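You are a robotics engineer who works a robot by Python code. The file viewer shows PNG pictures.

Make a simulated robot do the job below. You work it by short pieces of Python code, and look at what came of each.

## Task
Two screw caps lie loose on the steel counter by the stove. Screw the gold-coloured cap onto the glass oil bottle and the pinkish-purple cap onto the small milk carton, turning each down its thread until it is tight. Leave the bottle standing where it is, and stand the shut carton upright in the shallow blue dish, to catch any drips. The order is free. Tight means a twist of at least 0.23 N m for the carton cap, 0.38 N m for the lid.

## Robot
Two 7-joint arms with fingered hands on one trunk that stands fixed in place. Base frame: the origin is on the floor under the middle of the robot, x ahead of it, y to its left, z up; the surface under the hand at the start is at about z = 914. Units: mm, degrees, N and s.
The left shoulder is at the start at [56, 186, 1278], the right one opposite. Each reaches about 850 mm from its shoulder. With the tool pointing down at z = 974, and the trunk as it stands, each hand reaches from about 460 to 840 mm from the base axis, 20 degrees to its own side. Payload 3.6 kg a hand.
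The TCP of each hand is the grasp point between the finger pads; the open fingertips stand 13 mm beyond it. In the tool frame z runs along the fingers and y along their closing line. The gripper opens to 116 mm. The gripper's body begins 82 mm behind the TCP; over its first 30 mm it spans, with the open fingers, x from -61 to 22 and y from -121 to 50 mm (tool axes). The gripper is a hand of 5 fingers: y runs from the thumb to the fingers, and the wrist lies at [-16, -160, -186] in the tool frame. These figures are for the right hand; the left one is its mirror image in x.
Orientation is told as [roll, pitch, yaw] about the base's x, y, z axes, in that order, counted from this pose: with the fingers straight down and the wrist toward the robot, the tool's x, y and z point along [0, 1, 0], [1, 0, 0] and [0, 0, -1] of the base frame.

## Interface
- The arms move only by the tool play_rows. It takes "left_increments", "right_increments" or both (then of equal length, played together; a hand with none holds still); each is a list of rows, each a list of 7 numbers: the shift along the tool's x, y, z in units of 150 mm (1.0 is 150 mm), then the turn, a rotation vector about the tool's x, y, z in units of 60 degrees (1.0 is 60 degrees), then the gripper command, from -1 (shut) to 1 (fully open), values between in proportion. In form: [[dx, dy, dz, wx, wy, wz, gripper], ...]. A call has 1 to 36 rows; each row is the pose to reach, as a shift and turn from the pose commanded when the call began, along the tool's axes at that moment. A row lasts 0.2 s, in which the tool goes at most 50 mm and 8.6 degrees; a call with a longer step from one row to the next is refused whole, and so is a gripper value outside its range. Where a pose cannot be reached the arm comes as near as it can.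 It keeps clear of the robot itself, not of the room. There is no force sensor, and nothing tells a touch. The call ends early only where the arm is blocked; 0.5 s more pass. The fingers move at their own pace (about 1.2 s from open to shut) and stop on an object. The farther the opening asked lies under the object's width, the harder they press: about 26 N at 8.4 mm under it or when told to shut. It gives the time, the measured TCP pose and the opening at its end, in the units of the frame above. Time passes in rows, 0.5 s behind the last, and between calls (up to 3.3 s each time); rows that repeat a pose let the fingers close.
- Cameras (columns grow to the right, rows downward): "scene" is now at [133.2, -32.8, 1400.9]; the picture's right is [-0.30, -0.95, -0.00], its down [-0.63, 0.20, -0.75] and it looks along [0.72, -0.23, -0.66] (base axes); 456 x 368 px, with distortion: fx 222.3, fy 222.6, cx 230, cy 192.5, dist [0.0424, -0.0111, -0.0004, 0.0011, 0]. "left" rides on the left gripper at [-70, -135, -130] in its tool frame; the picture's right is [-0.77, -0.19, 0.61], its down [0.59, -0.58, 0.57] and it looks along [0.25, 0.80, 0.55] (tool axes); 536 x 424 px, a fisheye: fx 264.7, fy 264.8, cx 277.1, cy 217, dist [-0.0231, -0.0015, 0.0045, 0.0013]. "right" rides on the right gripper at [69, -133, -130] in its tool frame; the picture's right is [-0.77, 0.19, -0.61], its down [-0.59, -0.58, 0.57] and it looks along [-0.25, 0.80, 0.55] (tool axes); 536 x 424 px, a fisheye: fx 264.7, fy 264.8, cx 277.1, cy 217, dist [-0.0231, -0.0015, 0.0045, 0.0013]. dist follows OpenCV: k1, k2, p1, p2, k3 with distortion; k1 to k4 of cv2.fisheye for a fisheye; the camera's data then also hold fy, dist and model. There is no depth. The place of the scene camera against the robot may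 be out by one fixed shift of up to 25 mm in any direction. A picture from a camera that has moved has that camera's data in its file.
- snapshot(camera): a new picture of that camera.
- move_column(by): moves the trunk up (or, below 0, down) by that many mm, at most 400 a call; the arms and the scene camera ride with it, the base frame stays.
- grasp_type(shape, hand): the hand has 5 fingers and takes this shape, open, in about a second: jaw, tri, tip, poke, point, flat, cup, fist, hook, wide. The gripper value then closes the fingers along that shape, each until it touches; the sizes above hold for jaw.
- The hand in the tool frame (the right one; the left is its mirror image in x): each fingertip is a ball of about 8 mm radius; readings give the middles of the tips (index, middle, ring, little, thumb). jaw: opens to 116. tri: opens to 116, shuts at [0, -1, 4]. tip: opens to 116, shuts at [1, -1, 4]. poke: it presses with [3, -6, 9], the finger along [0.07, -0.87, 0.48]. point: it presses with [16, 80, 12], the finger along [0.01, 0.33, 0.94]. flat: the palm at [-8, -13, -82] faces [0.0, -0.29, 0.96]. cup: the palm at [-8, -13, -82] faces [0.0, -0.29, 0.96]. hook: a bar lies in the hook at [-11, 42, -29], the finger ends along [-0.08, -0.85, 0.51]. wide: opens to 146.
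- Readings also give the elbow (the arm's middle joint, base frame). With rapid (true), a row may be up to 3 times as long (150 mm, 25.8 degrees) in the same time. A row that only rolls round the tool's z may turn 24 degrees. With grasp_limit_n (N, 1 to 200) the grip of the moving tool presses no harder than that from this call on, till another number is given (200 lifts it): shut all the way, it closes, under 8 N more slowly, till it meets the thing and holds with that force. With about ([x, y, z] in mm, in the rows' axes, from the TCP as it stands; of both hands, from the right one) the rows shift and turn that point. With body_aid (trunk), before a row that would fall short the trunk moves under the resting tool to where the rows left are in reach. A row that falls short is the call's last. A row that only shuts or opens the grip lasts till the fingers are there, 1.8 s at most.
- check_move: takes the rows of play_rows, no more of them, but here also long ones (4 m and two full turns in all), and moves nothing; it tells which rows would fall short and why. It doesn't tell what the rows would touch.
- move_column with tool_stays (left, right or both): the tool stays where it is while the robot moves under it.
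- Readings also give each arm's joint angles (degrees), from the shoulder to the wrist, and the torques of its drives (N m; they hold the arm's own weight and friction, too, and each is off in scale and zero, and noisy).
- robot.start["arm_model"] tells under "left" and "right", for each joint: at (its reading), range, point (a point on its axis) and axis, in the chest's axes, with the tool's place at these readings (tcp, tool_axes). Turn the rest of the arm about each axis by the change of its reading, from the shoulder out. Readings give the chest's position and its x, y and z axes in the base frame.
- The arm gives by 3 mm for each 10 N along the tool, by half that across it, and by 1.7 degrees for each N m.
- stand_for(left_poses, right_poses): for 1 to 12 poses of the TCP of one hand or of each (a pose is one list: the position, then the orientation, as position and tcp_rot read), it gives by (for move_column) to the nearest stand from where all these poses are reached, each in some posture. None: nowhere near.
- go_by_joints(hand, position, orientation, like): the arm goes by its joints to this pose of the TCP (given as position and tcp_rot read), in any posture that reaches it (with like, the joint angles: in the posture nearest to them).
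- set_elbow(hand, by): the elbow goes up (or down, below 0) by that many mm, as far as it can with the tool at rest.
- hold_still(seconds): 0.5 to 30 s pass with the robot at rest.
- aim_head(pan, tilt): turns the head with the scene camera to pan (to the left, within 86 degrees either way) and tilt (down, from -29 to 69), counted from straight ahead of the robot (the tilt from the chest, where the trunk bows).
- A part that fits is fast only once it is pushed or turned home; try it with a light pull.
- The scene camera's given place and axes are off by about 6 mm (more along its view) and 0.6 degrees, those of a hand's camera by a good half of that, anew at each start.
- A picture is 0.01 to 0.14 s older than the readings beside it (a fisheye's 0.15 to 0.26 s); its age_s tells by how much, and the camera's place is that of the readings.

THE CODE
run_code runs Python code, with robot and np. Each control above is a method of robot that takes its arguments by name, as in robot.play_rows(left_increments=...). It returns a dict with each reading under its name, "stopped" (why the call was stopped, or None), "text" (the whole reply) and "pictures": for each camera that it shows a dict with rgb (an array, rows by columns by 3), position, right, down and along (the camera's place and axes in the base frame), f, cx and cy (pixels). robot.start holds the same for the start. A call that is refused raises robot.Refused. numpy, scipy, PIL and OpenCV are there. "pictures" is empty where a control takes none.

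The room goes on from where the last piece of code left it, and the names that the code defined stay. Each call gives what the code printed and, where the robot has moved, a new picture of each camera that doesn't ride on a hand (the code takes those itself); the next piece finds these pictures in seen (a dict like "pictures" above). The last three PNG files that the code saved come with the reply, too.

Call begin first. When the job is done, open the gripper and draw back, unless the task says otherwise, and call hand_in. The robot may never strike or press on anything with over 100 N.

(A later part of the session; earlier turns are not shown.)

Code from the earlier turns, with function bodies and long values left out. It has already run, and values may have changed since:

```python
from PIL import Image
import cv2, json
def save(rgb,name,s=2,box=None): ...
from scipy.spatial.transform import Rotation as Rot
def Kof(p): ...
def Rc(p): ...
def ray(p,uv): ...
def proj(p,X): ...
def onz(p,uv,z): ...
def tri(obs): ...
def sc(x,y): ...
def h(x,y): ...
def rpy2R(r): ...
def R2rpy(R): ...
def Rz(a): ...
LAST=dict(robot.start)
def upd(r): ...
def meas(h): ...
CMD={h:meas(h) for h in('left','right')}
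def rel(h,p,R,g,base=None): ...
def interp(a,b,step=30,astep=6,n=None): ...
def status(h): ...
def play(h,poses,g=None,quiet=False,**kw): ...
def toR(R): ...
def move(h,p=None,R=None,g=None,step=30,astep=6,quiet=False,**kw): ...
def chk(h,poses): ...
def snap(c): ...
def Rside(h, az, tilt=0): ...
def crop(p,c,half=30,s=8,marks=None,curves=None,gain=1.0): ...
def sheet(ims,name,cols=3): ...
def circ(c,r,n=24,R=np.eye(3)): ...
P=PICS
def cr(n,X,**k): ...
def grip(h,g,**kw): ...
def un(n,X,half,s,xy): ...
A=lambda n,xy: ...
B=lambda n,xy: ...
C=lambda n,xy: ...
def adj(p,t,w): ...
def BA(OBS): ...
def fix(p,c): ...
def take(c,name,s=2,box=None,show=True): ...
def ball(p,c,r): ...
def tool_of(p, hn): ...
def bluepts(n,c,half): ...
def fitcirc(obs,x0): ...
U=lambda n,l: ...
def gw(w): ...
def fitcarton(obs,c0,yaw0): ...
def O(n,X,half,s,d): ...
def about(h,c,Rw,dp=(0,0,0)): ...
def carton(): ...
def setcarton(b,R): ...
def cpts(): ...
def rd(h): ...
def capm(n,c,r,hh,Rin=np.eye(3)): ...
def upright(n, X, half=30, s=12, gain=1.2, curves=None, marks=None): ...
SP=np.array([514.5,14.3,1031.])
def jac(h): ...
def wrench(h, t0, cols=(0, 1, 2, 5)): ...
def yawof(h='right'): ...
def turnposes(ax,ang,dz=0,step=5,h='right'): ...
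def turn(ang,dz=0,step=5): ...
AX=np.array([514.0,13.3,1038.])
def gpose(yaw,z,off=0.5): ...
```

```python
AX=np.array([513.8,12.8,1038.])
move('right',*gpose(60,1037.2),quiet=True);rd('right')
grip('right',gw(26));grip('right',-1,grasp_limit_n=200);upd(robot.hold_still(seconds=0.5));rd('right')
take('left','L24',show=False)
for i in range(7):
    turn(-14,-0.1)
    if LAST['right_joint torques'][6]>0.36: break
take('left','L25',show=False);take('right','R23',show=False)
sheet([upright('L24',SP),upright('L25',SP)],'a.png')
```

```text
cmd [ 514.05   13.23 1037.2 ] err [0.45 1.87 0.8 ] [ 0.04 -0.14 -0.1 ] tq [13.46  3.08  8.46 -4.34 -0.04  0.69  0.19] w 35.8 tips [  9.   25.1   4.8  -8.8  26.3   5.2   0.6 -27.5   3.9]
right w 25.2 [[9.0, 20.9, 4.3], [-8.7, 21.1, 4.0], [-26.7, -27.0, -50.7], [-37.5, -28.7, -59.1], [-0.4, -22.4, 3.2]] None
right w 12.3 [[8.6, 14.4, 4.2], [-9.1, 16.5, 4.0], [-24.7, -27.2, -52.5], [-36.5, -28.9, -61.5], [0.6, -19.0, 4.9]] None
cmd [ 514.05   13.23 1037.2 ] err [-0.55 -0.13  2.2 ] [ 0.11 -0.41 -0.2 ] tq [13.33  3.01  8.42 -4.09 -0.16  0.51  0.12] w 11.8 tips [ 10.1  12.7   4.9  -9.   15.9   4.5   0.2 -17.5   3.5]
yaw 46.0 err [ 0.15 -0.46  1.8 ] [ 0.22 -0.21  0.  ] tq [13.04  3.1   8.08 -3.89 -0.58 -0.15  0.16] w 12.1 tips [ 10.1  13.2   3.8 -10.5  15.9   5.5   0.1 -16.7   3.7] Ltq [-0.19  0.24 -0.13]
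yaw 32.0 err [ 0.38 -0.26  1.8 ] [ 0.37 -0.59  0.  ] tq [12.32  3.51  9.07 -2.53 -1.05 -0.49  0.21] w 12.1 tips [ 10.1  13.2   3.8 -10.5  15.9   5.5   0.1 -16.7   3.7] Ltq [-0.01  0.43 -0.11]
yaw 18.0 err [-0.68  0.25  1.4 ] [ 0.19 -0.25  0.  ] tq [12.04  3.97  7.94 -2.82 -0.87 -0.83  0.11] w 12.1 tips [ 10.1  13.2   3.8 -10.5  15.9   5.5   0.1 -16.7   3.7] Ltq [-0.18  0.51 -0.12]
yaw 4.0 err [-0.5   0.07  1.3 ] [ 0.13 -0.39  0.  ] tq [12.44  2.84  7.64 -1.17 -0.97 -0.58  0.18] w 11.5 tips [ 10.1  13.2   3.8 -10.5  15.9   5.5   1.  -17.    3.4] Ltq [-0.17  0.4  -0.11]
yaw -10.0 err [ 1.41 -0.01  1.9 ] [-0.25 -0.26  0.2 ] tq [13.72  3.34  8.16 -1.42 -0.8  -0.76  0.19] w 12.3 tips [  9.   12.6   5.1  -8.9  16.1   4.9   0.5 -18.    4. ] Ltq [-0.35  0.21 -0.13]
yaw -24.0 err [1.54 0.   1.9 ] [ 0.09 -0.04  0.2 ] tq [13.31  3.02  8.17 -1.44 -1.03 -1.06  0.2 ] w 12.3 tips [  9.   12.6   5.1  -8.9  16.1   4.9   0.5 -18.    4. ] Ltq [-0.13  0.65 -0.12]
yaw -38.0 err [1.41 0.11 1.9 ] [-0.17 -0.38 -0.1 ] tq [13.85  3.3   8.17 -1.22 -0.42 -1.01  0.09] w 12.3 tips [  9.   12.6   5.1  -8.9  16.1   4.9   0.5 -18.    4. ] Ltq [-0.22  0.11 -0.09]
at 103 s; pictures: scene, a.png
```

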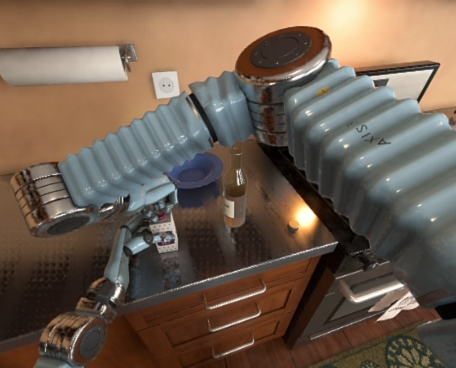

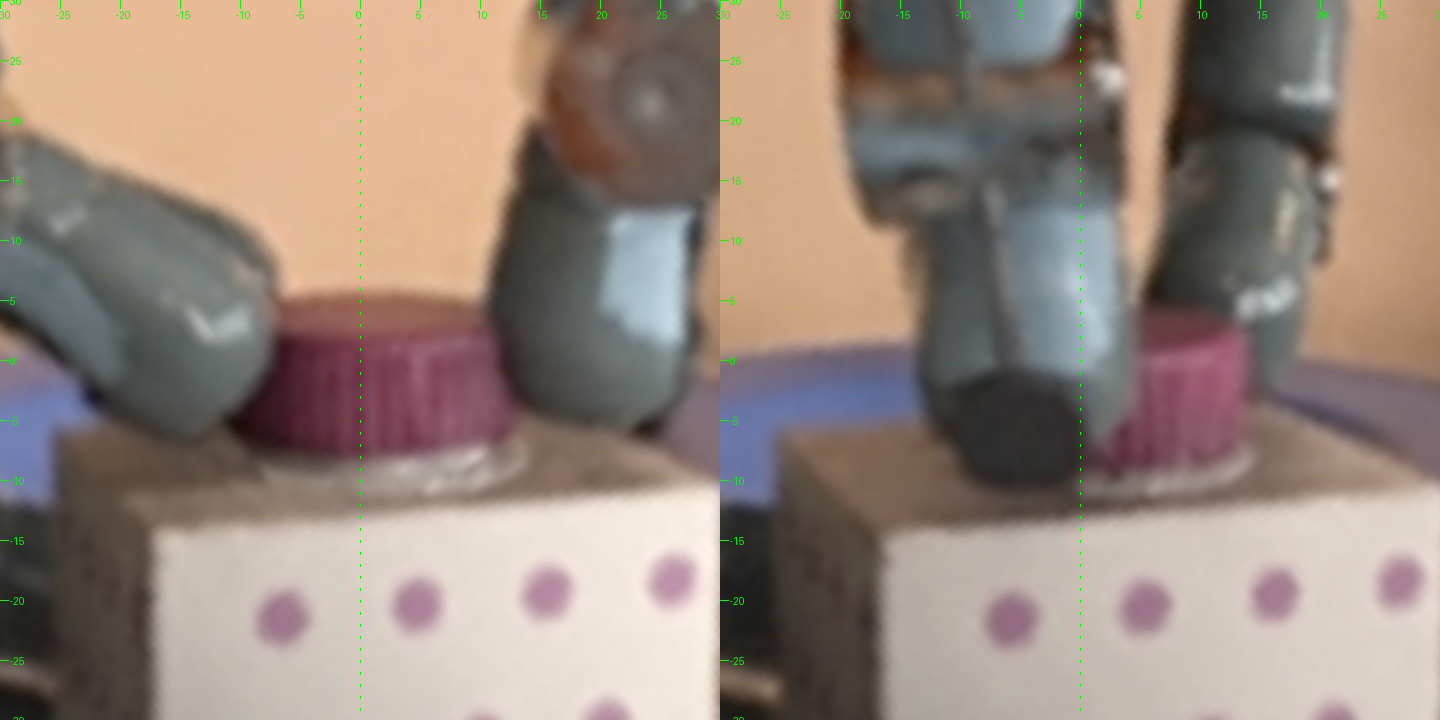

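```python
def regrip(zg,y0=60,wopen=36,lift=3,wnear=26):
    grip('right',gw(wopen));y=yawof()
    move('right',*gpose(y,zg+lift),quiet=True)
    play('right',[gpose(yy,zg+lift) for yy in np.linspace(y,y0,int(abs(y0-y)/8)+2)[1:]],quiet=True)
    move('right',*gpose(y0,zg),quiet=True);rd('right')
    grip('right',gw(wnear));grip('right',-1);upd(robot.hold_still(seconds=0.5));rd('right')
regrip(1037.2)
take('left','L26',show=False)
for i in range(9):
    turn(-11,-0.03)
    if LAST['right_joint torques'][6]>0.32: break
take('left','L27',show=False);take('right','R24',show=False)
sheet([upright('L26',SP),upright('L27',SP)],'a.png')
```

```text
right w 37.2 [[8.5, 26.0, 5.0], [-9.9, 25.4, 5.5], [-26.4, -26.2, -52.6], [-36.5, -29.2, -60.3], [-0.1, -27.3, 3.7]] None
cmd [ 514.05   13.23 1037.2 ] err [ 0.35 -0.43  0.7 ] [ 0.05  0.09 -0.2 ] tq [13.36  2.76  8.33 -3.48 -0.09  0.53  0.13] w 36.9 tips [  8.5  26.    5.   -9.9  25.4   5.5  -0.1 -27.3   3.7]
right w 26.6 [[9.0, 19.7, 5.4], [-8.9, 20.7, 5.1], [-25.9, -25.9, -51.5], [-36.5, -29.2, -60.3], [-0.4, -21.9, 3.7]] None
right w 18.4 [[9.2, 14.0, 3.5], [-8.3, 17.2, 4.3], [-25.3, -27.6, -54.4], [-36.4, -29.6, -63.8], [0.1, -18.1, 4.9]] None
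cmd [ 514.05   13.23 1037.2 ] err [ 0.05 -0.13  0.7 ] [ 0.31 -0.06 -0.3 ] tq [13.91  3.65  8.59 -4.5  -0.1   0.32  0.13] w 12.8 tips [ 10.   12.9   3.7 -10.5  16.8   4.2   0.6 -17.8   4.2]
yaw 49.0 err [ 0.17 -0.38  0.73] [ 0.18 -0.55 -0.  ] tq [13.36  3.71  9.58 -3.8  -0.57  0.31  0.17] w 12.0 tips [ 10.   12.9   3.7 -10.   15.8   4.8   0.6 -17.8   4.2] Ltq [-0.15  0.27 -0.1 ]
yaw 38.0 err [ 0.31 -0.51  0.96] [ 0.11 -0.3   0.1 ] tq [13.49  2.86  8.88 -2.23 -0.7   0.19  0.14] w 12.7 tips [ 10.3  12.8   5.5 -10.   15.8   4.8   0.6 -17.8   4.2] Ltq [-0.19  0.3  -0.1 ]
yaw 27.0 err [0.25 0.17 3.19] [ 0.   -0.22 -0.  ] tq [13.42  2.95  8.55 -2.18 -0.93 -0.19  0.1 ] w 12.7 tips [  9.5  13.2   3.6  -8.4  14.9   4.6   0.6 -17.8   4.2] Ltq [-0.12  0.27 -0.08]
yaw 16.0 err [-0.58  1.66  2.92] [-0.04 -0.22 -0.  ] tq [11.22  3.2   7.29 -1.14 -0.8  -0.33  0.1 ] w 11.1 tips [  9.7  11.4   3.9 -10.1  14.3   5.   -1.5 -17.6   3.9] Ltq [-0.14  0.38 -0.08]
yaw 5.0 err [-0.8   1.46  3.25] [ 0.23 -0.28  0.1 ] tq [11.82  2.82  7.19 -0.88 -0.29 -0.36  0.11] w 10.6 tips [ 10.7  12.1   5.7  -8.9  16.7   6.3  -1.  -15.    3.3] Ltq [-0.15  0.46 -0.08]
yaw -6.0 err [-0.2   2.75  3.98] [ 0.54 -0.66  0.3 ] tq [10.78  2.73  5.77 -0.06  0.63 -0.89  0.05] w 9.7 tips [  8.8   9.2   3.1  -8.1  14.7   4.7  -2.8 -11.5   1. ] Ltq [-0.36  0.4  -0.1 ]
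yaw -17.0 err [0.32 3.25 4.01] [ 0.05 -0.54  0.7 ] tq [10.78  3.06  5.53  0.08  0.9  -1.2   0.02] w 9.0 tips [  8.8   9.2   3.1  -8.1  14.7   4.7  -4.  -10.7   0.9] Ltq [-0.43  0.57 -0.12]
yaw -28.0 err [0.36 2.63 4.14] [ 0.39 -0.55  0.3 ] tq [10.5   2.7   6.25  0.36  1.19 -1.27  0.09] w 9.0 tips [  8.9   8.2   4.2  -8.1  14.7   4.7  -4.9 -11.1   0.3] Ltq [-0.5  0.5 -0.1]
yaw -39.0 err [1.31 1.01 5.07] [ 0.14 -0.63  0.4 ] tq [10.5   2.95  4.86  0.82  1.64 -1.72 -0.08] w 9.2 tips [  8.9   8.2   4.2  -8.1  14.7   4.7  -4.9 -11.1   0.3] Ltq [-0.76  0.55 -0.06]
at 120 s; pictures: scene, a.png
```

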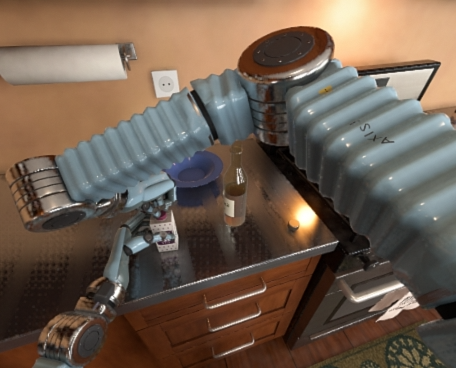

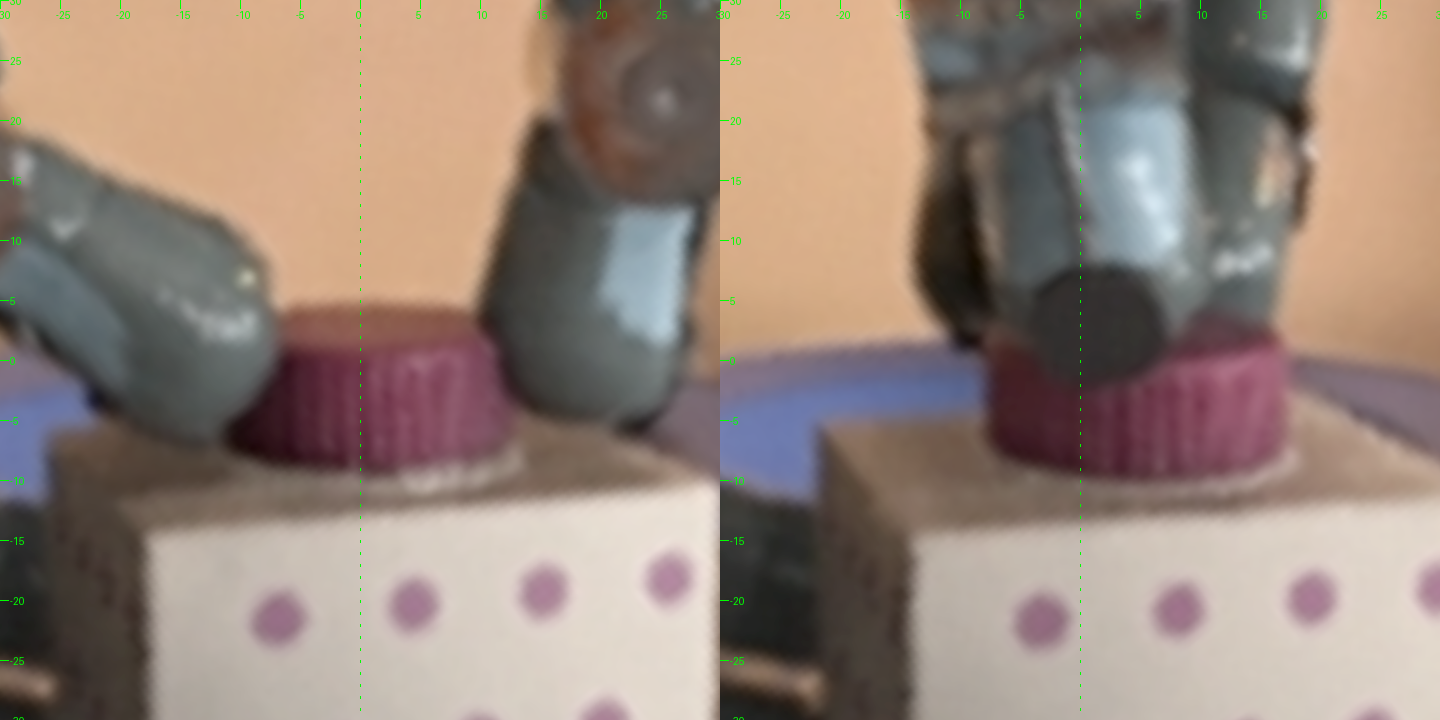

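```python
grip('right',gw(36));y=yawof()
move('right',*gpose(y,1043),quiet=True)
play('right',[gpose(yy,1043) for yy in np.linspace(y,60,14)[1:]],quiet=True)
def avg(n=10):
    T=[];TL=[]
    for i in range(n):
        upd(robot.hold_still(seconds=0.5));T.append(LAST['right_joint torques']);TL.append(LAST['left_joint torques'])
    return np.array(T),np.array(TL)
T,TL=avg(8);print(T);print(T.std(0),TL.std(0));rd('left');rd('right')
take('left','L28',show=False);take('right','R25',show=False)
sheet([upright('L28',SP),upright('R25',SP),upright('L28',[514,13,975],half=72,s=5)],'a.png',2)
```

```text
right w 38.5 [[10.3, 26.0, 5.5], [-9.9, 25.6, 3.7], [-25.9, -26.2, -50.8], [-36.5, -28.7, -60.5], [0.3, -26.8, 4.6]] None
[[13.49  2.64  8.12 -4.26 -0.02  0.46  0.23]
 [13.85  2.8   8.13 -4.4   0.05  0.59  0.17]
 [13.95  2.75  8.04 -4.54  0.01  0.57  0.2 ]
 [13.9   2.72  8.24 -4.15  0.03  0.57  0.2 ]
 [13.81  2.84  7.96 -4.29  0.01  0.57  0.19]
 [13.97  2.81  7.98 -4.34 -0.01  0.59  0.18]
 [13.78  2.99  7.97 -4.44  0.02  0.61  0.16]
 [13.86  2.7   8.08 -4.48  0.04  0.56  0.16]]
[0.14 0.1  0.09 0.12 0.02 0.04 0.02] [0.04 0.04 0.03 0.03 0.01 0.01 0.  ]
cmd [510.59   8.43 978.95] err [ 0.31 -2.43 -0.05] [-0.2  -0.38 -0.13] tq [ 5.25  0.11  1.06  5.1  -0.22  0.3  -0.09] w 37.5 tips [ -8.8  27.5   4.8  10.7  26.3   4.2  -0.1 -25.4   4.6]
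cmd [ 514.05   13.23 1043.  ] err [-1.05  0.47  1.3 ] [ 0.12 -0.19 -0.  ] tq [13.86  2.7   8.08 -4.48  0.04  0.56  0.16] w 38.5 tips [ 10.3  26.    5.5  -9.9  25.6   3.7   0.3 -26.8   4.6]
at 129 s; pictures: scene, a.png
```

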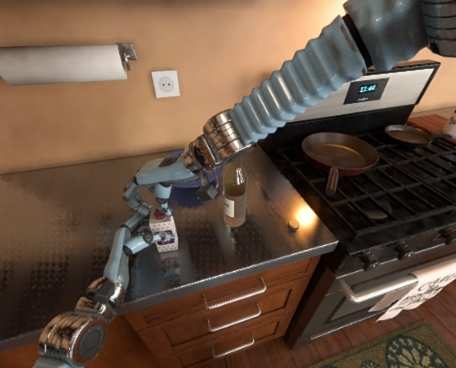

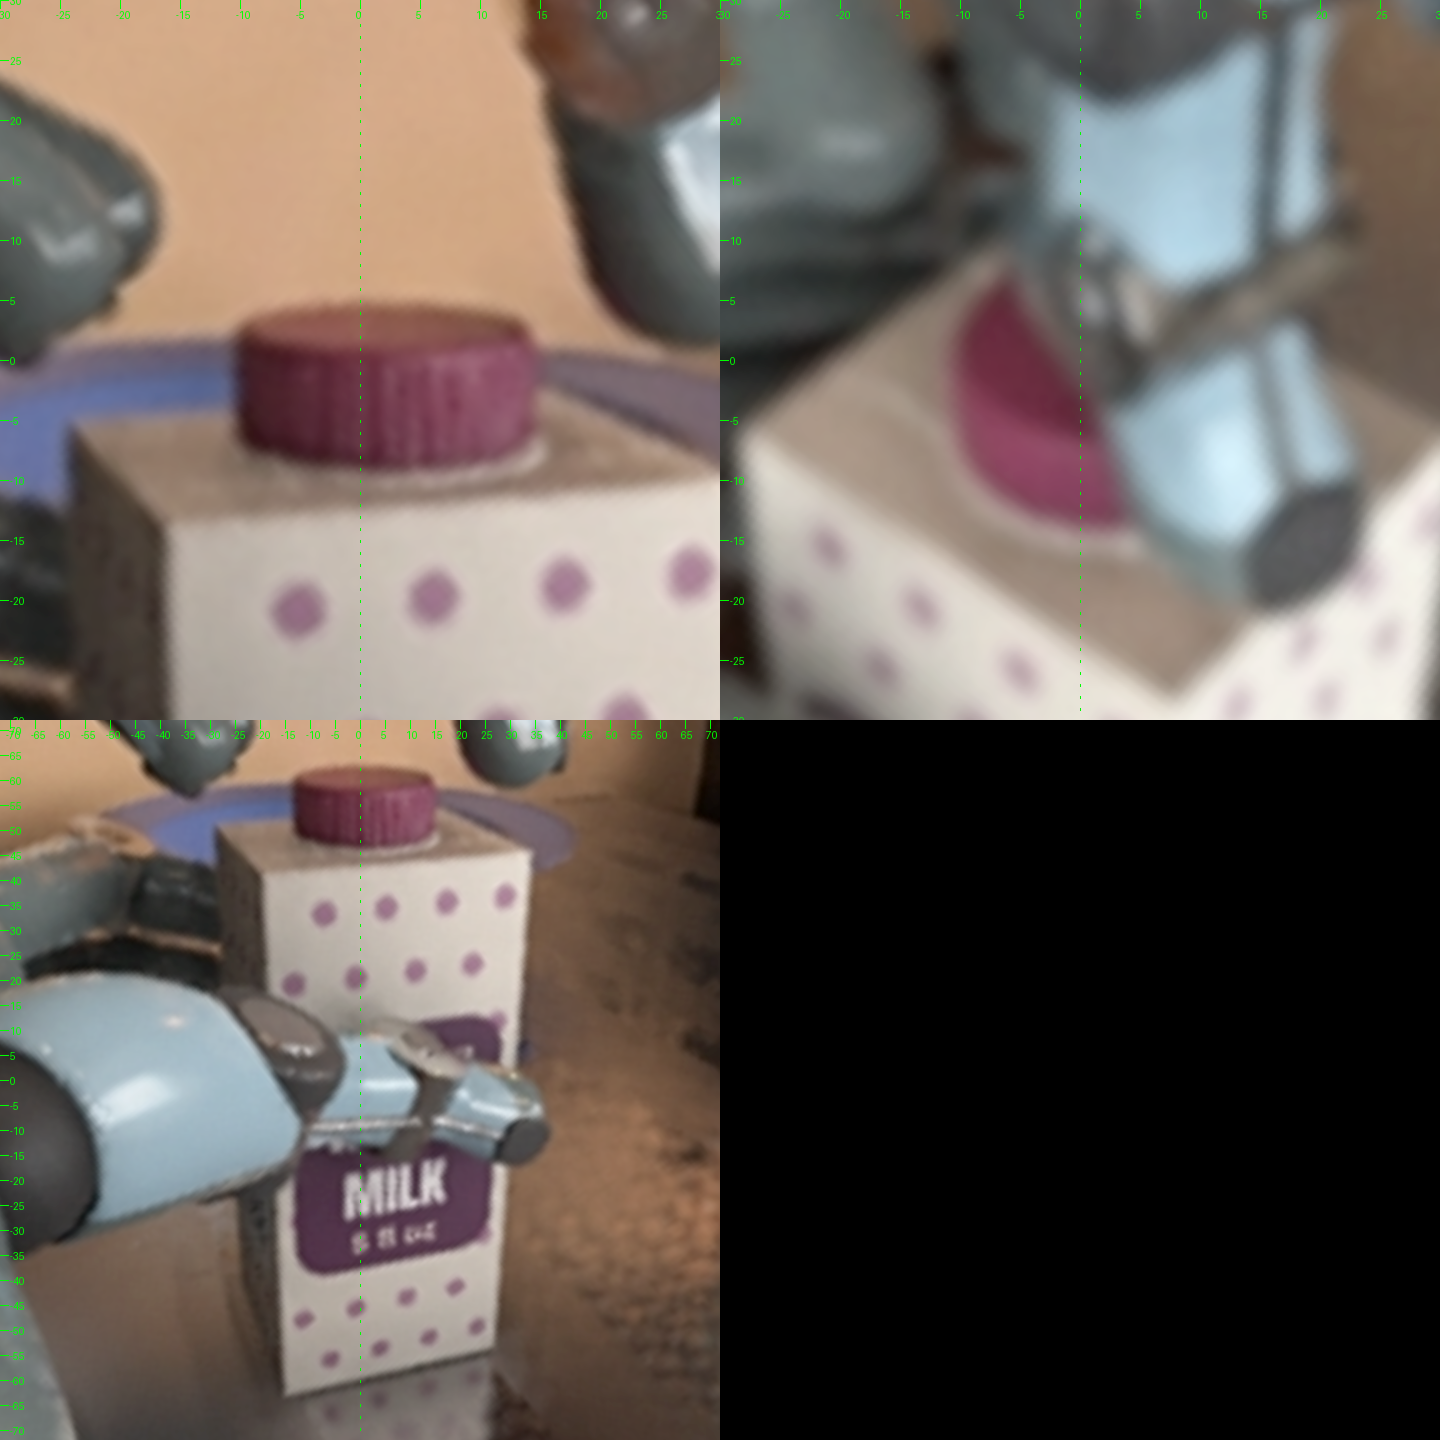

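```python
AX=np.array([513.3,11.8,1038.])
move('right',*gpose(60,1040),quiet=True);grip('right',gw(28))
T0=avg(3)[0].mean(0)
for z in (1038,1037,1036,1035,1034,1033):
    move('right',*gpose(60,z),quiet=True);T=avg(2)[0].mean(0);LAST['right_joint torques']=T;w=wrench('right',T0);print(z,meas('right')[0],w,T-T0,np.array(LAST['left_joint torques']))
    if w[2]<-2.5: break
take('left','L29',show=False);take('right','R26',show=False)
sheet([upright('L29',SP),upright('R26',SP)],'a.png',2)
```

```text
right w 26.6 [[10.6, 21.7, 4.1], [-10.2, 22.2, 4.5], [-24.2, -27.5, -51.3], [-36.5, -28.7, -60.5], [0.3, -23.9, 3.4]] None
1038 [ 513.6   12.2 1039.9] [0.22 0.03 0.05 0.  ] [-0.07  0.12  0.1  -0.13 -0.01 -0.02 -0.01] [ 5.14  0.08  0.95  5.08 -0.26  0.32 -0.14]
1037 [ 513.4   12.5 1038.6] [-0.36 -0.3   0.18 -0.02] [ 0.01  0.05  0.02  0.2  -0.01 -0.01  0.02] [ 5.16  0.09  1.03  5.09 -0.27  0.36 -0.14]
1036 [ 513.4   13.5 1038.4] [-0.48 -0.59  0.31  0.01] [-0.07  0.15 -0.08  0.13 -0.02 -0.01 -0.01] [ 5.14  0.09  1.11  5.02 -0.26  0.35 -0.13]
1035 [ 513.3   12.  1035.8] [-0.65 -0.74  0.67  0.  ] [ 0.08  0.22  0.04  0.21 -0.02  0.01  0.01] [ 5.14  0.14  1.07  5.06 -0.26  0.35 -0.13]
1034 [ 513.3   13.1 1034.9] [-0.61 -1.13 -0.72  0.06] [-0.87  0.17 -0.41  0.38 -0.06 -0.16 -0.07] [ 5.22  0.09  0.97  5.21 -0.23  0.36 -0.12]
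1033 [ 513.    11.8 1035.3] [-2.01 -1.85 -1.43  0.04] [-1.46 -0.07 -0.77  1.28 -0.07 -0.19 -0.05] [ 5.42  0.31  1.07  5.07 -0.21  0.48 -0.14]
at 141 s; pictures: scene, a.png
```

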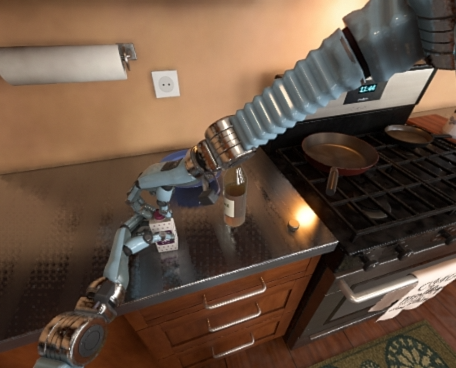

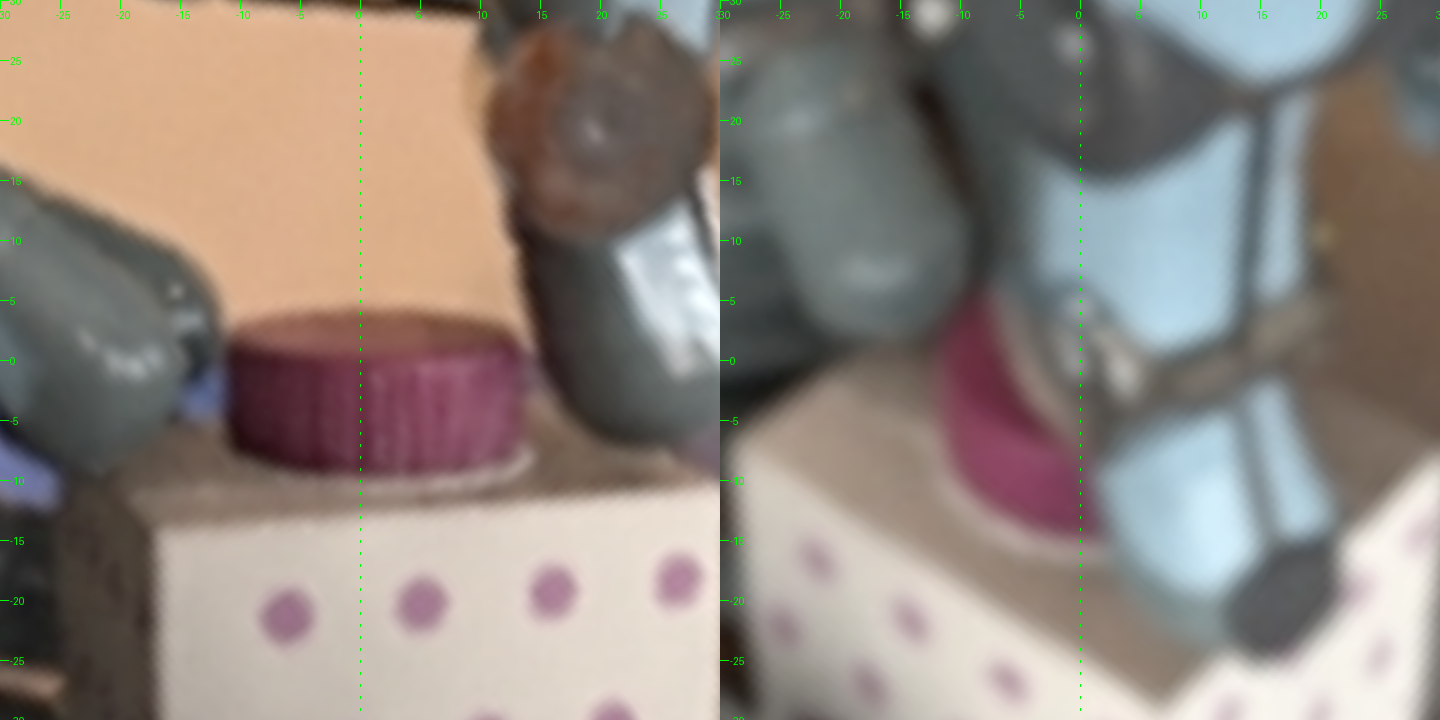

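```python
def wr6(h,dt,at,sig):
    J,tcp,_=jac(h);p=meas(h)[0];r=(np.array(at)-p)/1000
    Jn=J.copy();Jn[:,:3]=J[:,:3]+np.cross(J[:,3:],r)
    A=Jn/np.array(sig)[:,None];x=np.linalg.lstsq(A,dt/np.array(sig),rcond=None)[0]
    return x,np.sqrt(np.diag(np.linalg.inv(A.T@A)))
SL=[.08,.08,.06,.06,.015,.015,.008];SR=[.2,.15,.15,.15,.03,.04,.02]
move('right',*gpose(60,1034.8),quiet=True)
T,TL=avg(4);T0=T.mean(0);TL0=TL.mean(0)
CAPP=np.array([514,13,1030.])
grip('right',gw(22));grip('right',-1)
T,TL=avg(3);print('L',*wr6('left',TL.mean(0)-TL0,CAPP,SL));print('R',*wr6('right',T.mean(0)-T0,CAPP,SR));rd('right')
take('left','L30',show=False)
def step(ang,dz=0,n=2):
    turn(ang,dz,step=4);T,TL=avg(n);w=wr6('left',TL.mean(0)-TL0,CAPP,SL)[0];print('   left wrench',w,'j7',T.mean(0)[6].round(2));return w
for i in range(5):
    w=step(-8)
    if w[5]>0.33 or LAST['right_width']<10.5: break
take('left','L31',show=False)
sheet([upright('L30',SP),upright('L31',SP)],'a.png',2)
```

```text
right w 22.7 [[9.0, 18.8, 3.8], [-9.4, 19.3, 3.4], [-25.1, -27.4, -50.6], [-35.4, -28.5, -60.5], [0.5, -20.5, 5.4]] None
right w 18.3 [[9.9, 13.0, 3.9], [-9.4, 15.6, 3.9], [-24.7, -27.1, -57.1], [-36.1, -28.8, -65.5], [-1.3, -17.3, 5.1]] None
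L [-0.32  0.02 -0.04 -0.04 -0.06 -0.09] [0.29 0.22 0.2  0.04 0.05 0.09]
R [-0.49 -0.24 -1.28  0.29 -0.21 -0.1 ] [1.09 0.52 1.09 0.34 0.56 0.33]
cmd [ 513.55   12.23 1034.8 ] err [-0.95  0.77  1.2 ] [ 0.09 -0.05  0.1 ] tq [13.22  2.48  7.83 -3.72  0.05  0.49  0.22] w 8.7 tips [  8.8  13.7   3.6  -9.4  15.6   3.9  -1.3 -17.3   5.1]
yaw 52.0 err [-1.71  1.51  1.7 ] [-0.2 -0.1  0.5] tq [12.63  3.2   7.74 -4.42 -0.38 -0.27  0.17] w 8.2 tips [  8.8  13.7   3.6  -9.3  17.1   4.1  -1.3 -17.3   5.1] Ltq [-0.12  0.54 -0.15]
   left wrench [-1.68 -0.64  0.72  0.08  0.17  0.4 ] j7 0.2
at 148 s; pictures: scene, a.png
```

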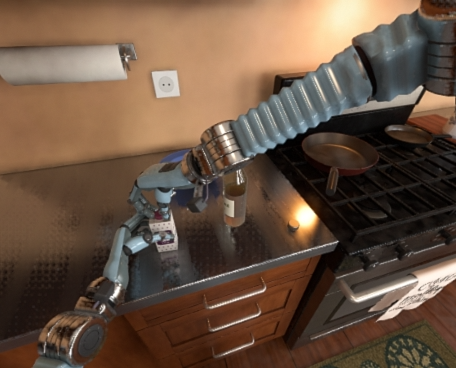

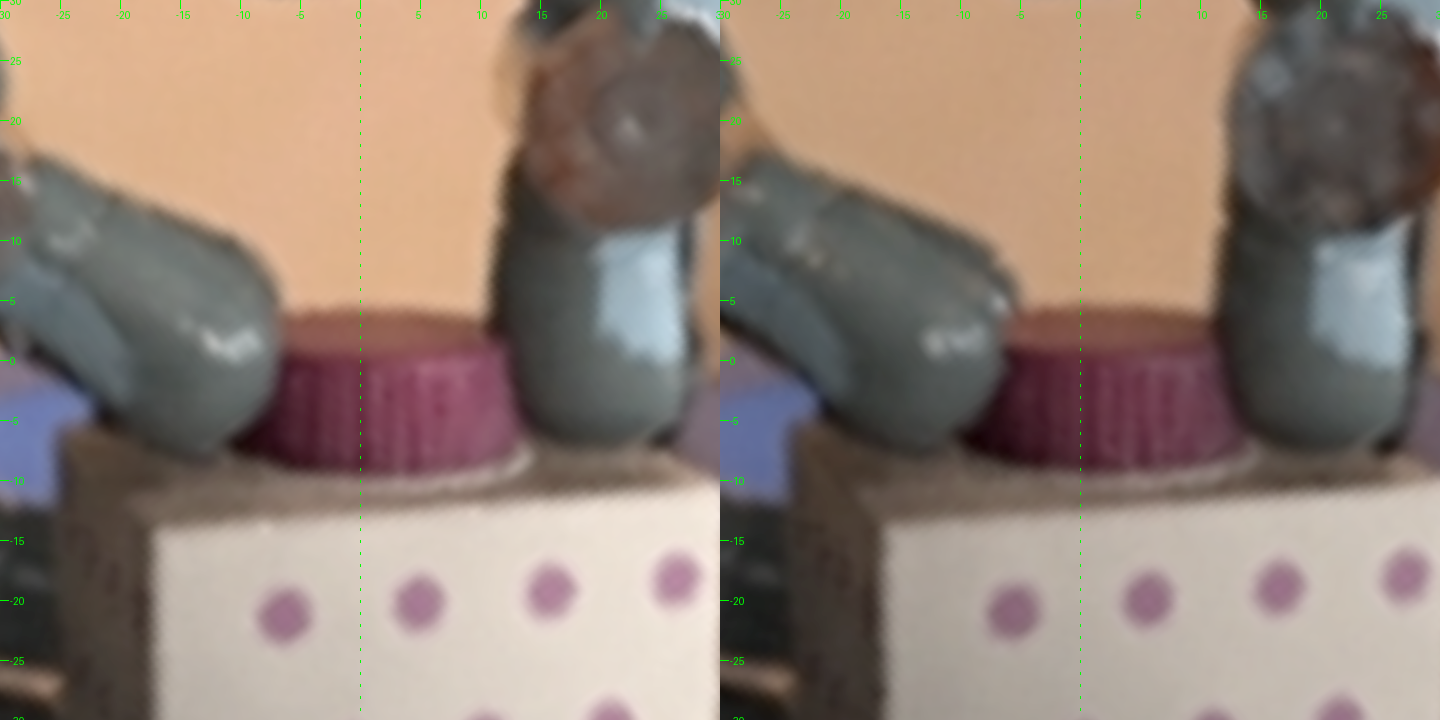

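```python
ims=[]
for i in range(6):
    w=step(-8);take('left','tmp',show=False);ims.append(upright('tmp',SP-[0,0,5],half=30,s=8))
    if LAST['right_fingertips'][4][1]>-15 or LAST['right_joint torques'][6]>0.42: break
sheet(ims,'a.png',3)
```

```text
yaw 44.0 err [-1.86  1.95  1.6 ] [ 0.21 -0.07  0.5 ] tq [12.25  4.38  8.22 -4.64 -0.82 -0.94  0.22] w 8.2 tips [  9.5  12.8   4.3  -8.8  15.9   5.2  -2.3 -16.6   5.1] Ltq [-0.12  0.63 -0.15]
   left wrench [-2.48  0.68  0.67  0.03  0.07  0.09] j7 0.16
yaw 36.0 err [-1.6   2.01  1.6 ] [0.38 0.16 0.5 ] tq [12.08  4.14  8.07 -4.55 -0.98 -1.24  0.31] w 8.8 tips [  9.5  12.8   4.3  -9.1  17.7   4.4  -1.  -16.4   4.5] Ltq [-0.06  0.6  -0.13]
   left wrench [-4.16 -0.15  1.38  0.07  0.26  0.77] j7 0.26
yaw 28.0 err [-1.24  2.77  2.6 ] [0.44 0.24 0.6 ] tq [12.11  4.62  7.65 -4.73 -1.01 -1.7   0.09] w 8.7 tips [  8.9  12.4   4.1  -8.7  17.5   3.9   1.7 -16.4   4.7] Ltq [-0.17  0.8  -0.04]
   left wrench [-4.22  1.19  1.14 -0.03  0.23  0.53] j7 0.09
yaw 20.0 err [-2.27  2.23  2.2 ] [0.41 0.05 0.7 ] tq [11.68  5.39  5.51 -4.25 -0.66 -2.23  0.01] w 7.7 tips [  9.2  10.6   4.3  -9.1  18.2   3.7  -0.5 -16.2   5.3] Ltq [-0.3   0.08 -0.04]
   left wrench [-3.21  2.57  0.23 -0.11  0.06  0.2 ] j7 0.08
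yaw 12.0 err [-1.89  2.3   2.6 ] [ 0.36 -0.23  0.4 ] tq [12.54  4.94  6.42 -4.41 -0.79 -2.29  0.03] w 6.9 tips [  8.6  10.3   4.2  -9.3  18.1   3.2   0.5 -14.7   5. ] Ltq [-0.18  0.63  0.07]
   left wrench [-3.11  3.34 -0.24  0.02  0.07  0.63] j7 0.06
yaw 4.0 err [-2.    3.57  3.3 ] [ 0.35 -0.68  0.4 ] tq [11.06  5.01  4.44 -4.31 -0.04 -2.49  0.  ] w 9.1 tips [ 10.    6.2   4.7  -8.8  17.6   4.2  -0.4 -14.8   4.1] Ltq [-0.25  0.59 -0.02]
   left wrench [-2.63  4.59 -0.8   0.02  0.06  0.66] j7 -0.08
at 159 s; pictures: scene, a.png
```

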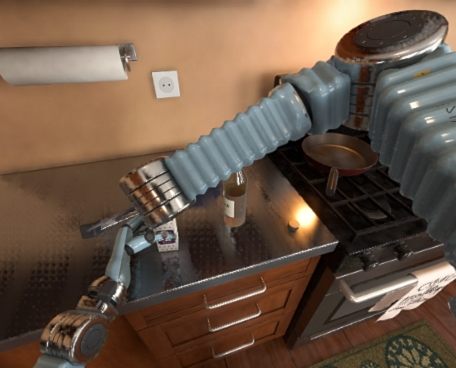

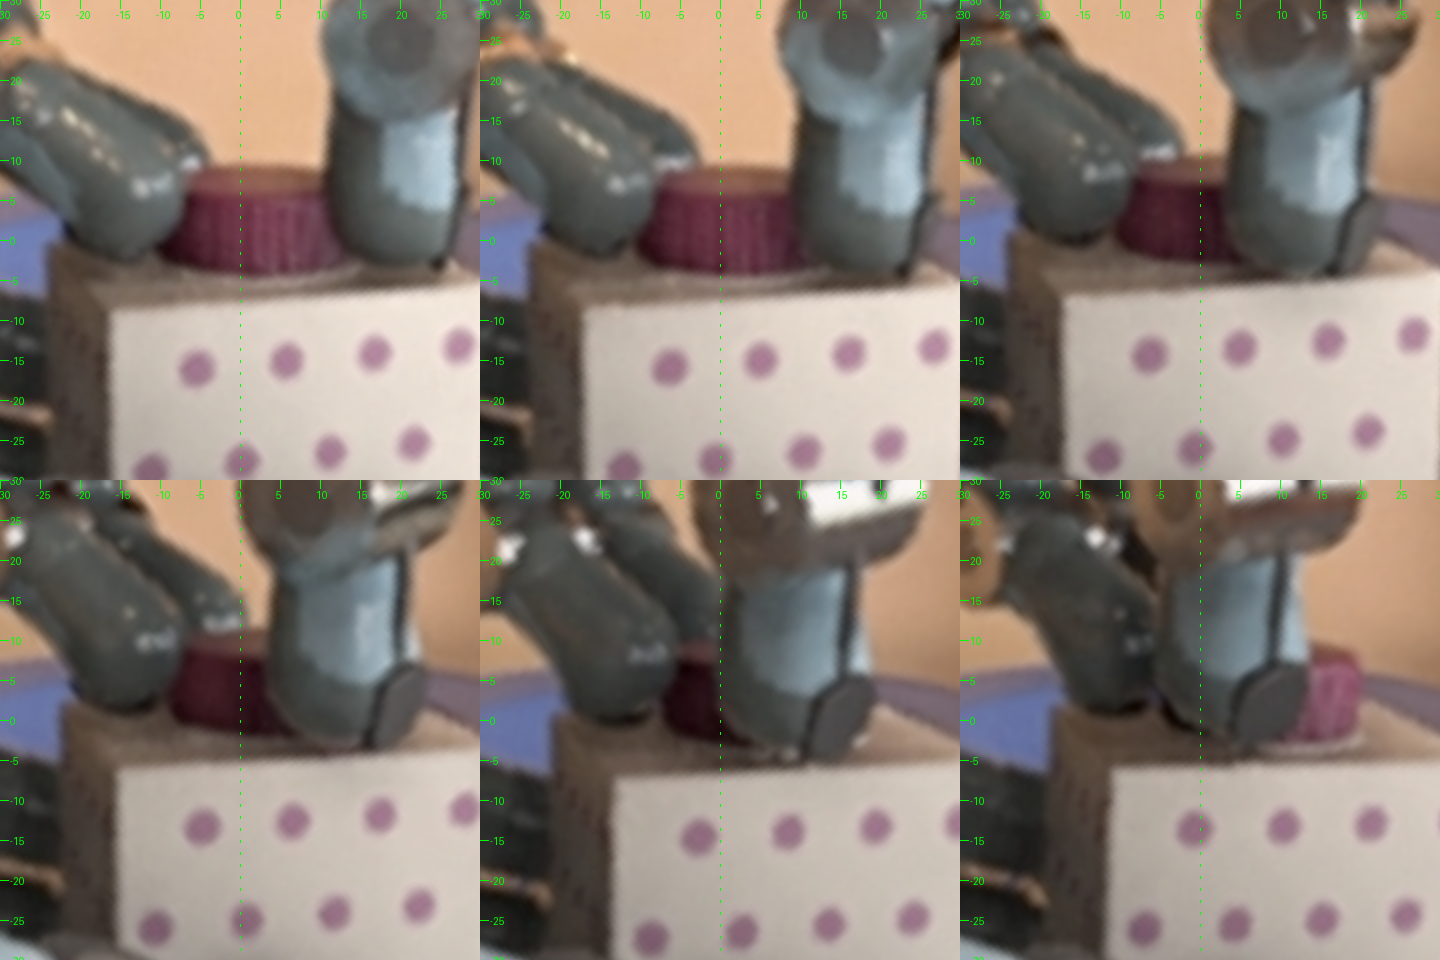

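```python
T1,TL1=avg(4)
grip('right',gw(38))
T2,TL2=avg(4);rd('right');rd('left')
print('R',*wr6('right',T1.mean(0)-T2.mean(0),CAPP,SR));print('L',*wr6('left',TL1.mean(0)-TL2.mean(0),CAPP,SL))
y=yawof()
move('right',*gpose(y,1050),quiet=True)
move('right',*gpose(50,1075),quiet=True);upd(robot.hold_still(seconds=0.5))
take('left','L32',show=False);take('right','R27',show=False)
sheet([upright('L32',SP),upright('R27',SP),upright('L32',[514,13,975],half=72,s=5),upright('L28',[514,13,975],half=72,s=5)],'a.png',2)
```

```text
right w 38.5 [[9.8, 26.8, 5.3], [-8.8, 26.8, 4.9], [-26.2, -26.4, -51.2], [-36.7, -29.3, -60.4], [-0.3, -28.1, 3.5]] None
cmd [ 513.8    11.83 1034.8 ] err [-2.1  -0.13  0.7 ] [ 0.11 -0.09 -0.3 ] tq [13.47  3.23  9.09 -1.75 -1.33 -0.6   0.24] w 38.5 tips [  9.8  26.8   5.3  -8.8  26.8   4.9  -0.3 -28.1   3.5]
cmd [510.59   8.43 978.95] err [-0.59 -2.53  0.55] [-0.32 -0.29 -0.14] tq [ 5.34  0.21  1.44  5.29 -0.3   0.5  -0.13] w 37.7 tips [ -8.8  27.5   4.8   9.4  26.2   4.1  -0.2 -27.9   4.4]
R [ 4.66 -4.03 -7.08 -0.9   0.22 -0.8 ] [0.54 0.58 0.44 0.12 0.12 0.1 ]
L [-2.27  4.71 -1.37 -0.06 -0.04  0.36] [0.29 0.22 0.2  0.04 0.05 0.09]
at 168 s; pictures: scene, a.png
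```

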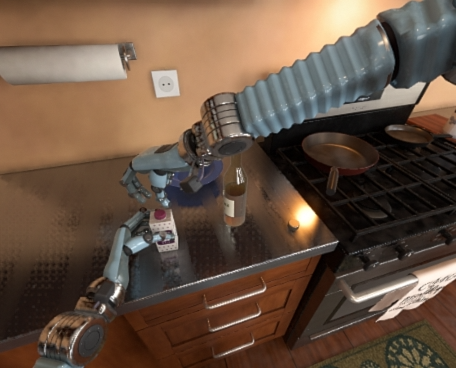

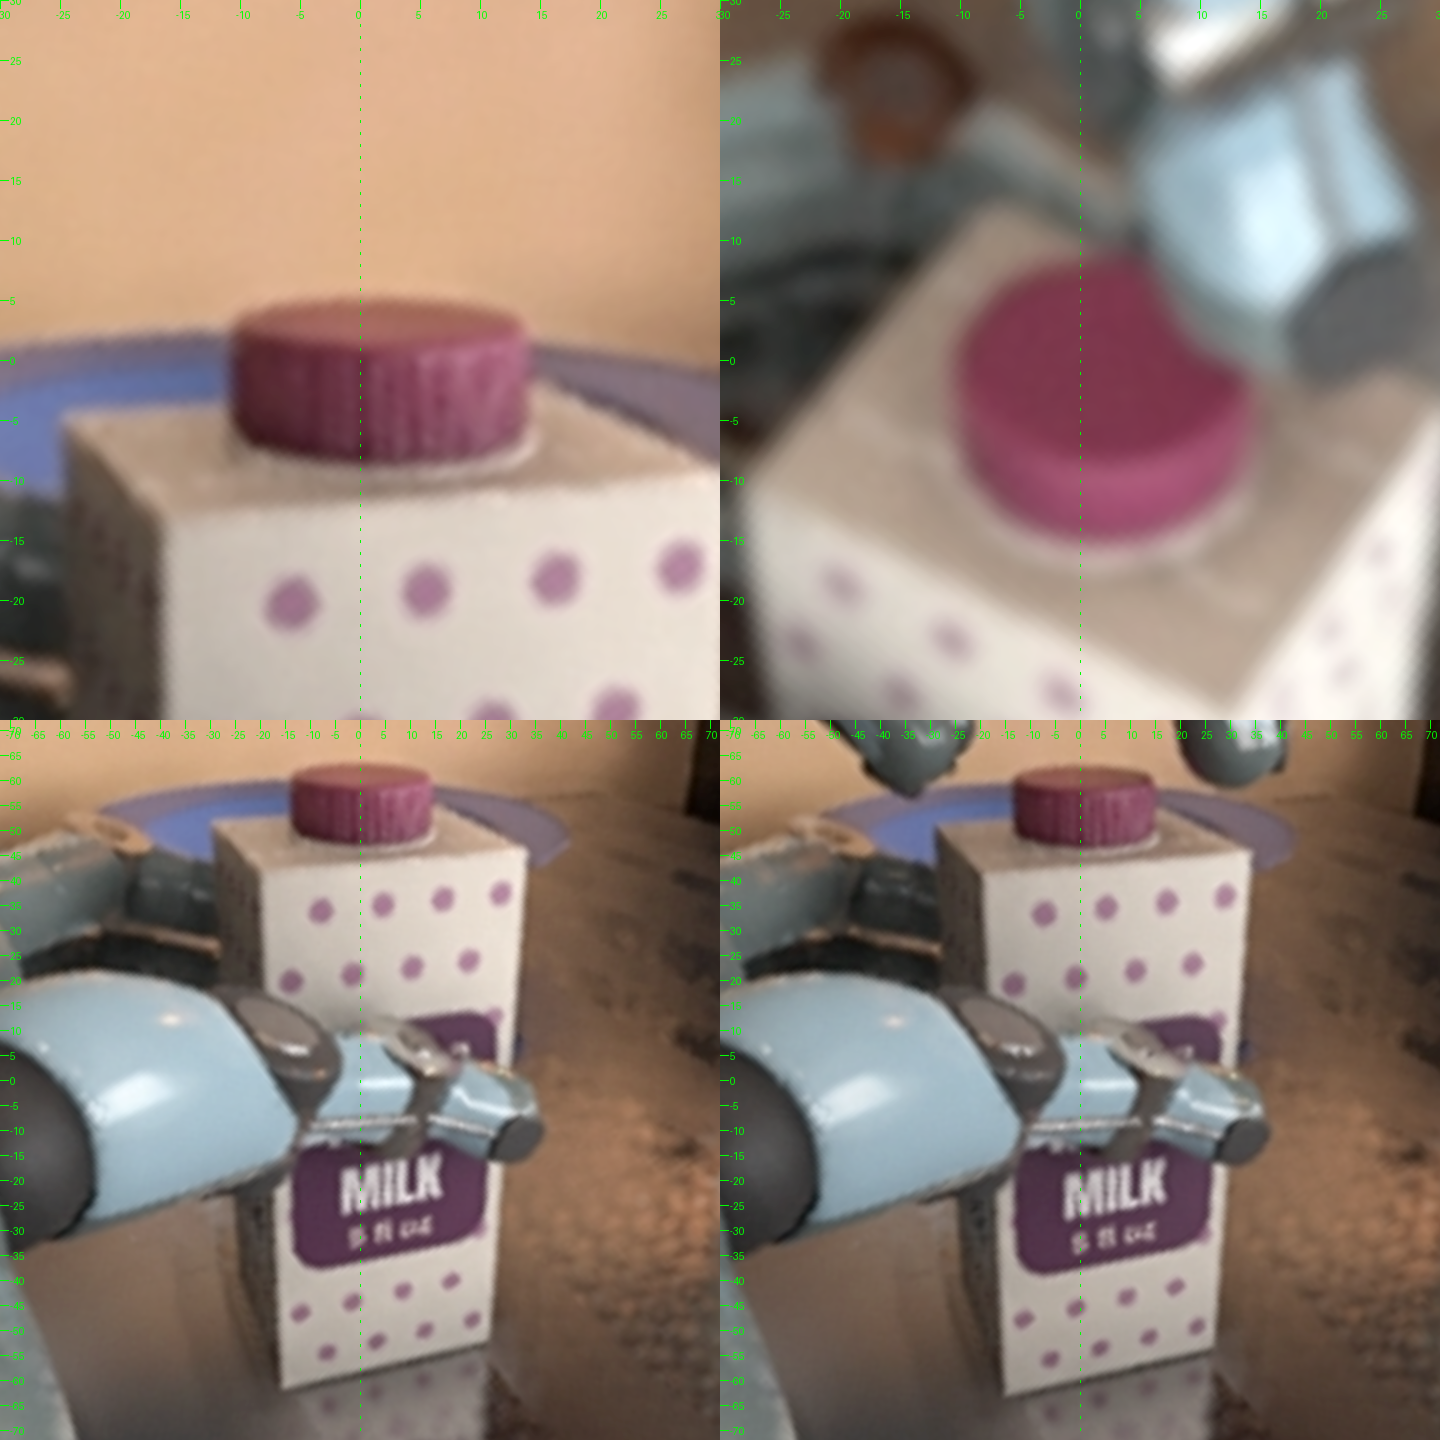

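```python
def capfit(n,c0,r=12.3):
    # cap centre from the pink pixels in a left picture
    p=P[n];u=proj(p,c0);rgb=p['rgb'].astype(float);x0,y0=int(u[0])-32,int(u[1])-32
    s=cv2.resize(rgb[y0:y0+64,x0:x0+64],None,fx=4,fy=4,interpolation=cv2.INTER_CUBIC)
    m=(s[...,0]>1.55*s[...,1])&(s[...,2]>1.05*s[...,1])
    ys,xs=np.nonzero(m);o=np.array(p['position']);d=np.array(c0)-o;D=np.linalg.norm(d);d/=D
    rr=np.cross(d,[0,0,1]);rr/=np.linalg.norm(rr);dn=np.cross(d,rr)
    N=cv2.fisheye.undistortPoints(np.stack([(xs+.5)/4-.5+x0,(ys+.5)/4-.5+y0],1).reshape(-1,1,2),Kof(p),np.array(p['dist'])).reshape(-1,2)
    W=np.c_[N,np.ones(len(N))]@Rc(p).T;a=D*(W@rr)/(W@d);b_=D*(W@dn)/(W@d)
    lo,hi=np.percentile(a,[0.3,99.7]);return np.array(c0)+rr*(lo+hi)/2+dn*(np.percentile(b_,99.5)-6.0),hi-lo
def unwrap(n,c,r=12.3,z=(-3.5,2.5),span=70):
    p=P[n];o=np.array(p['position']);a0=np.arctan2(o[1]-c[1],o[0]-c[0]);a=a0+np.radians(np.arange(-span,span,0.25));zz=np.linspace(z[1],z[0],40)
    A_,Z_=np.meshgrid(a,zz);W=np.stack([c[0]+r*np.cos(A_),c[1]+r*np.sin(A_),c[2]+Z_],-1)
    uv=proj(p,W.reshape(-1,3)).reshape(*A_.shape,2).astype(np.float32)
    return cv2.remap(p['rgb'].astype(np.float32),uv[...,0],uv[...,1],cv2.INTER_CUBIC)
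def ribs(names,c0=(514,13,1028.),fit=True,**kw):
    rows=[];sig=[]
    for n in names:
        c,wd=capfit(n,c0) if fit else (np.array(c0),0);U_=unwrap(n,c,**kw);g=np.log(U_.sum(2)+10);g=g-cv2.GaussianBlur(g,(0,0),24,sigmaY=0.1)
        s=g.mean(0);sig.append(s);print(n,c,wd)
        rows+=[np.clip(U_*1.5,0,255),np.repeat(np.clip(128+np.tile(s,(30,1))*900,0,255)[...,None],3,2)]
    Image.fromarray(np.vstack(rows).astype(np.uint8)).resize((1120,140*len(names))).save('b.png');return sig
sg=ribs(['L23','L28','L29','L32'])
```

```text
L23 [ 514.23   13.   1029.03] 24.282953672804396
L28 [ 513.61   12.11 1028.1 ] 24.652874193801757
L29 [ 513.89   12.95 1027.62] 24.427261699981315
L32 [ 513.94   12.58 1028.59] 24.398734025554923
at 168 s; pictures: b.png
```

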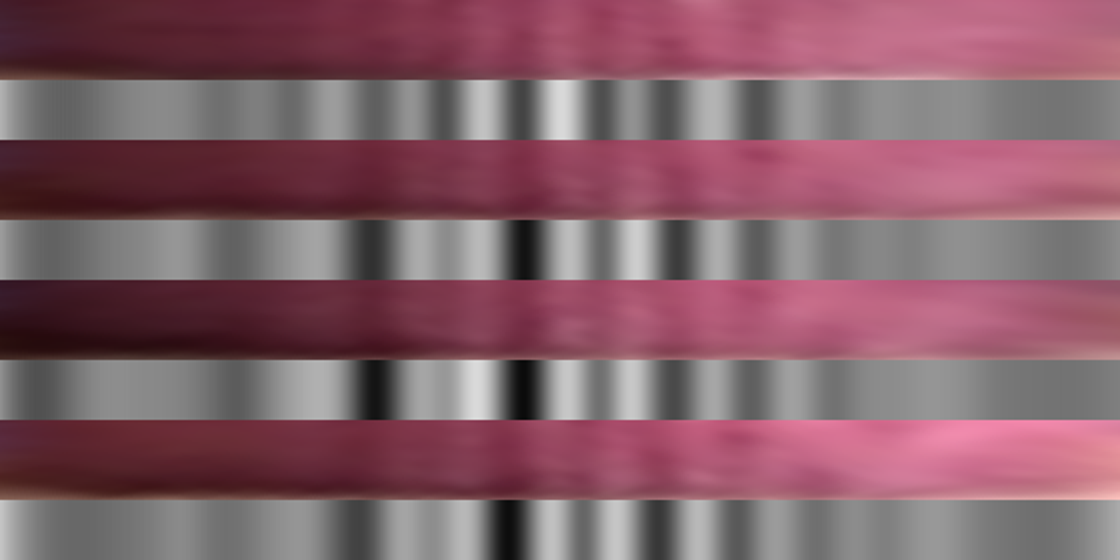

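```python
print(jac('left')[0])
move('left',CMD['left'][0]+[0,0,4],step=2,quiet=True);upd(robot.hold_still(seconds=1));rd('left')
take('left','L33',show=False);take('right','R28',show=False)
c,wd=capfit('L33',(514,13,1031.));print(c,wd)
sheet([upright('L33',SP),upright('R28',SP)],'a.png',2)
```

```text
[[ 0.23 -0.14  0.46 -0.02 -0.96 -0.3 ]
 [-0.    0.26 -0.18  1.   -0.01 -0.02]
 [ 0.26  0.46  0.14  0.02 -0.3   0.95]
 [-0.1  -0.12  0.5  -0.35 -0.89 -0.28]
 [-0.04 -0.06  0.05 -0.88  0.42 -0.23]
 [ 0.05  0.04  0.23 -0.47 -0.84  0.26]
 [ 0.01  0.    0.03 -0.86  0.51  0.08]]
cmd [510.59   8.43 982.95] err [ 0.21 -0.53  1.45] [-0.17  0.04 -0.12] tq [ 9.08 -1.07  1.85  8.92  0.13  2.34  0.07] w 38.4 tips [ -8.8  26.1   5.7  10.1  26.1   4.2   1.9 -27.3   4.8]
[ 514.23   13.83 1030.29] 24.572417746288835
at 171 s; pictures: scene, a.png
```

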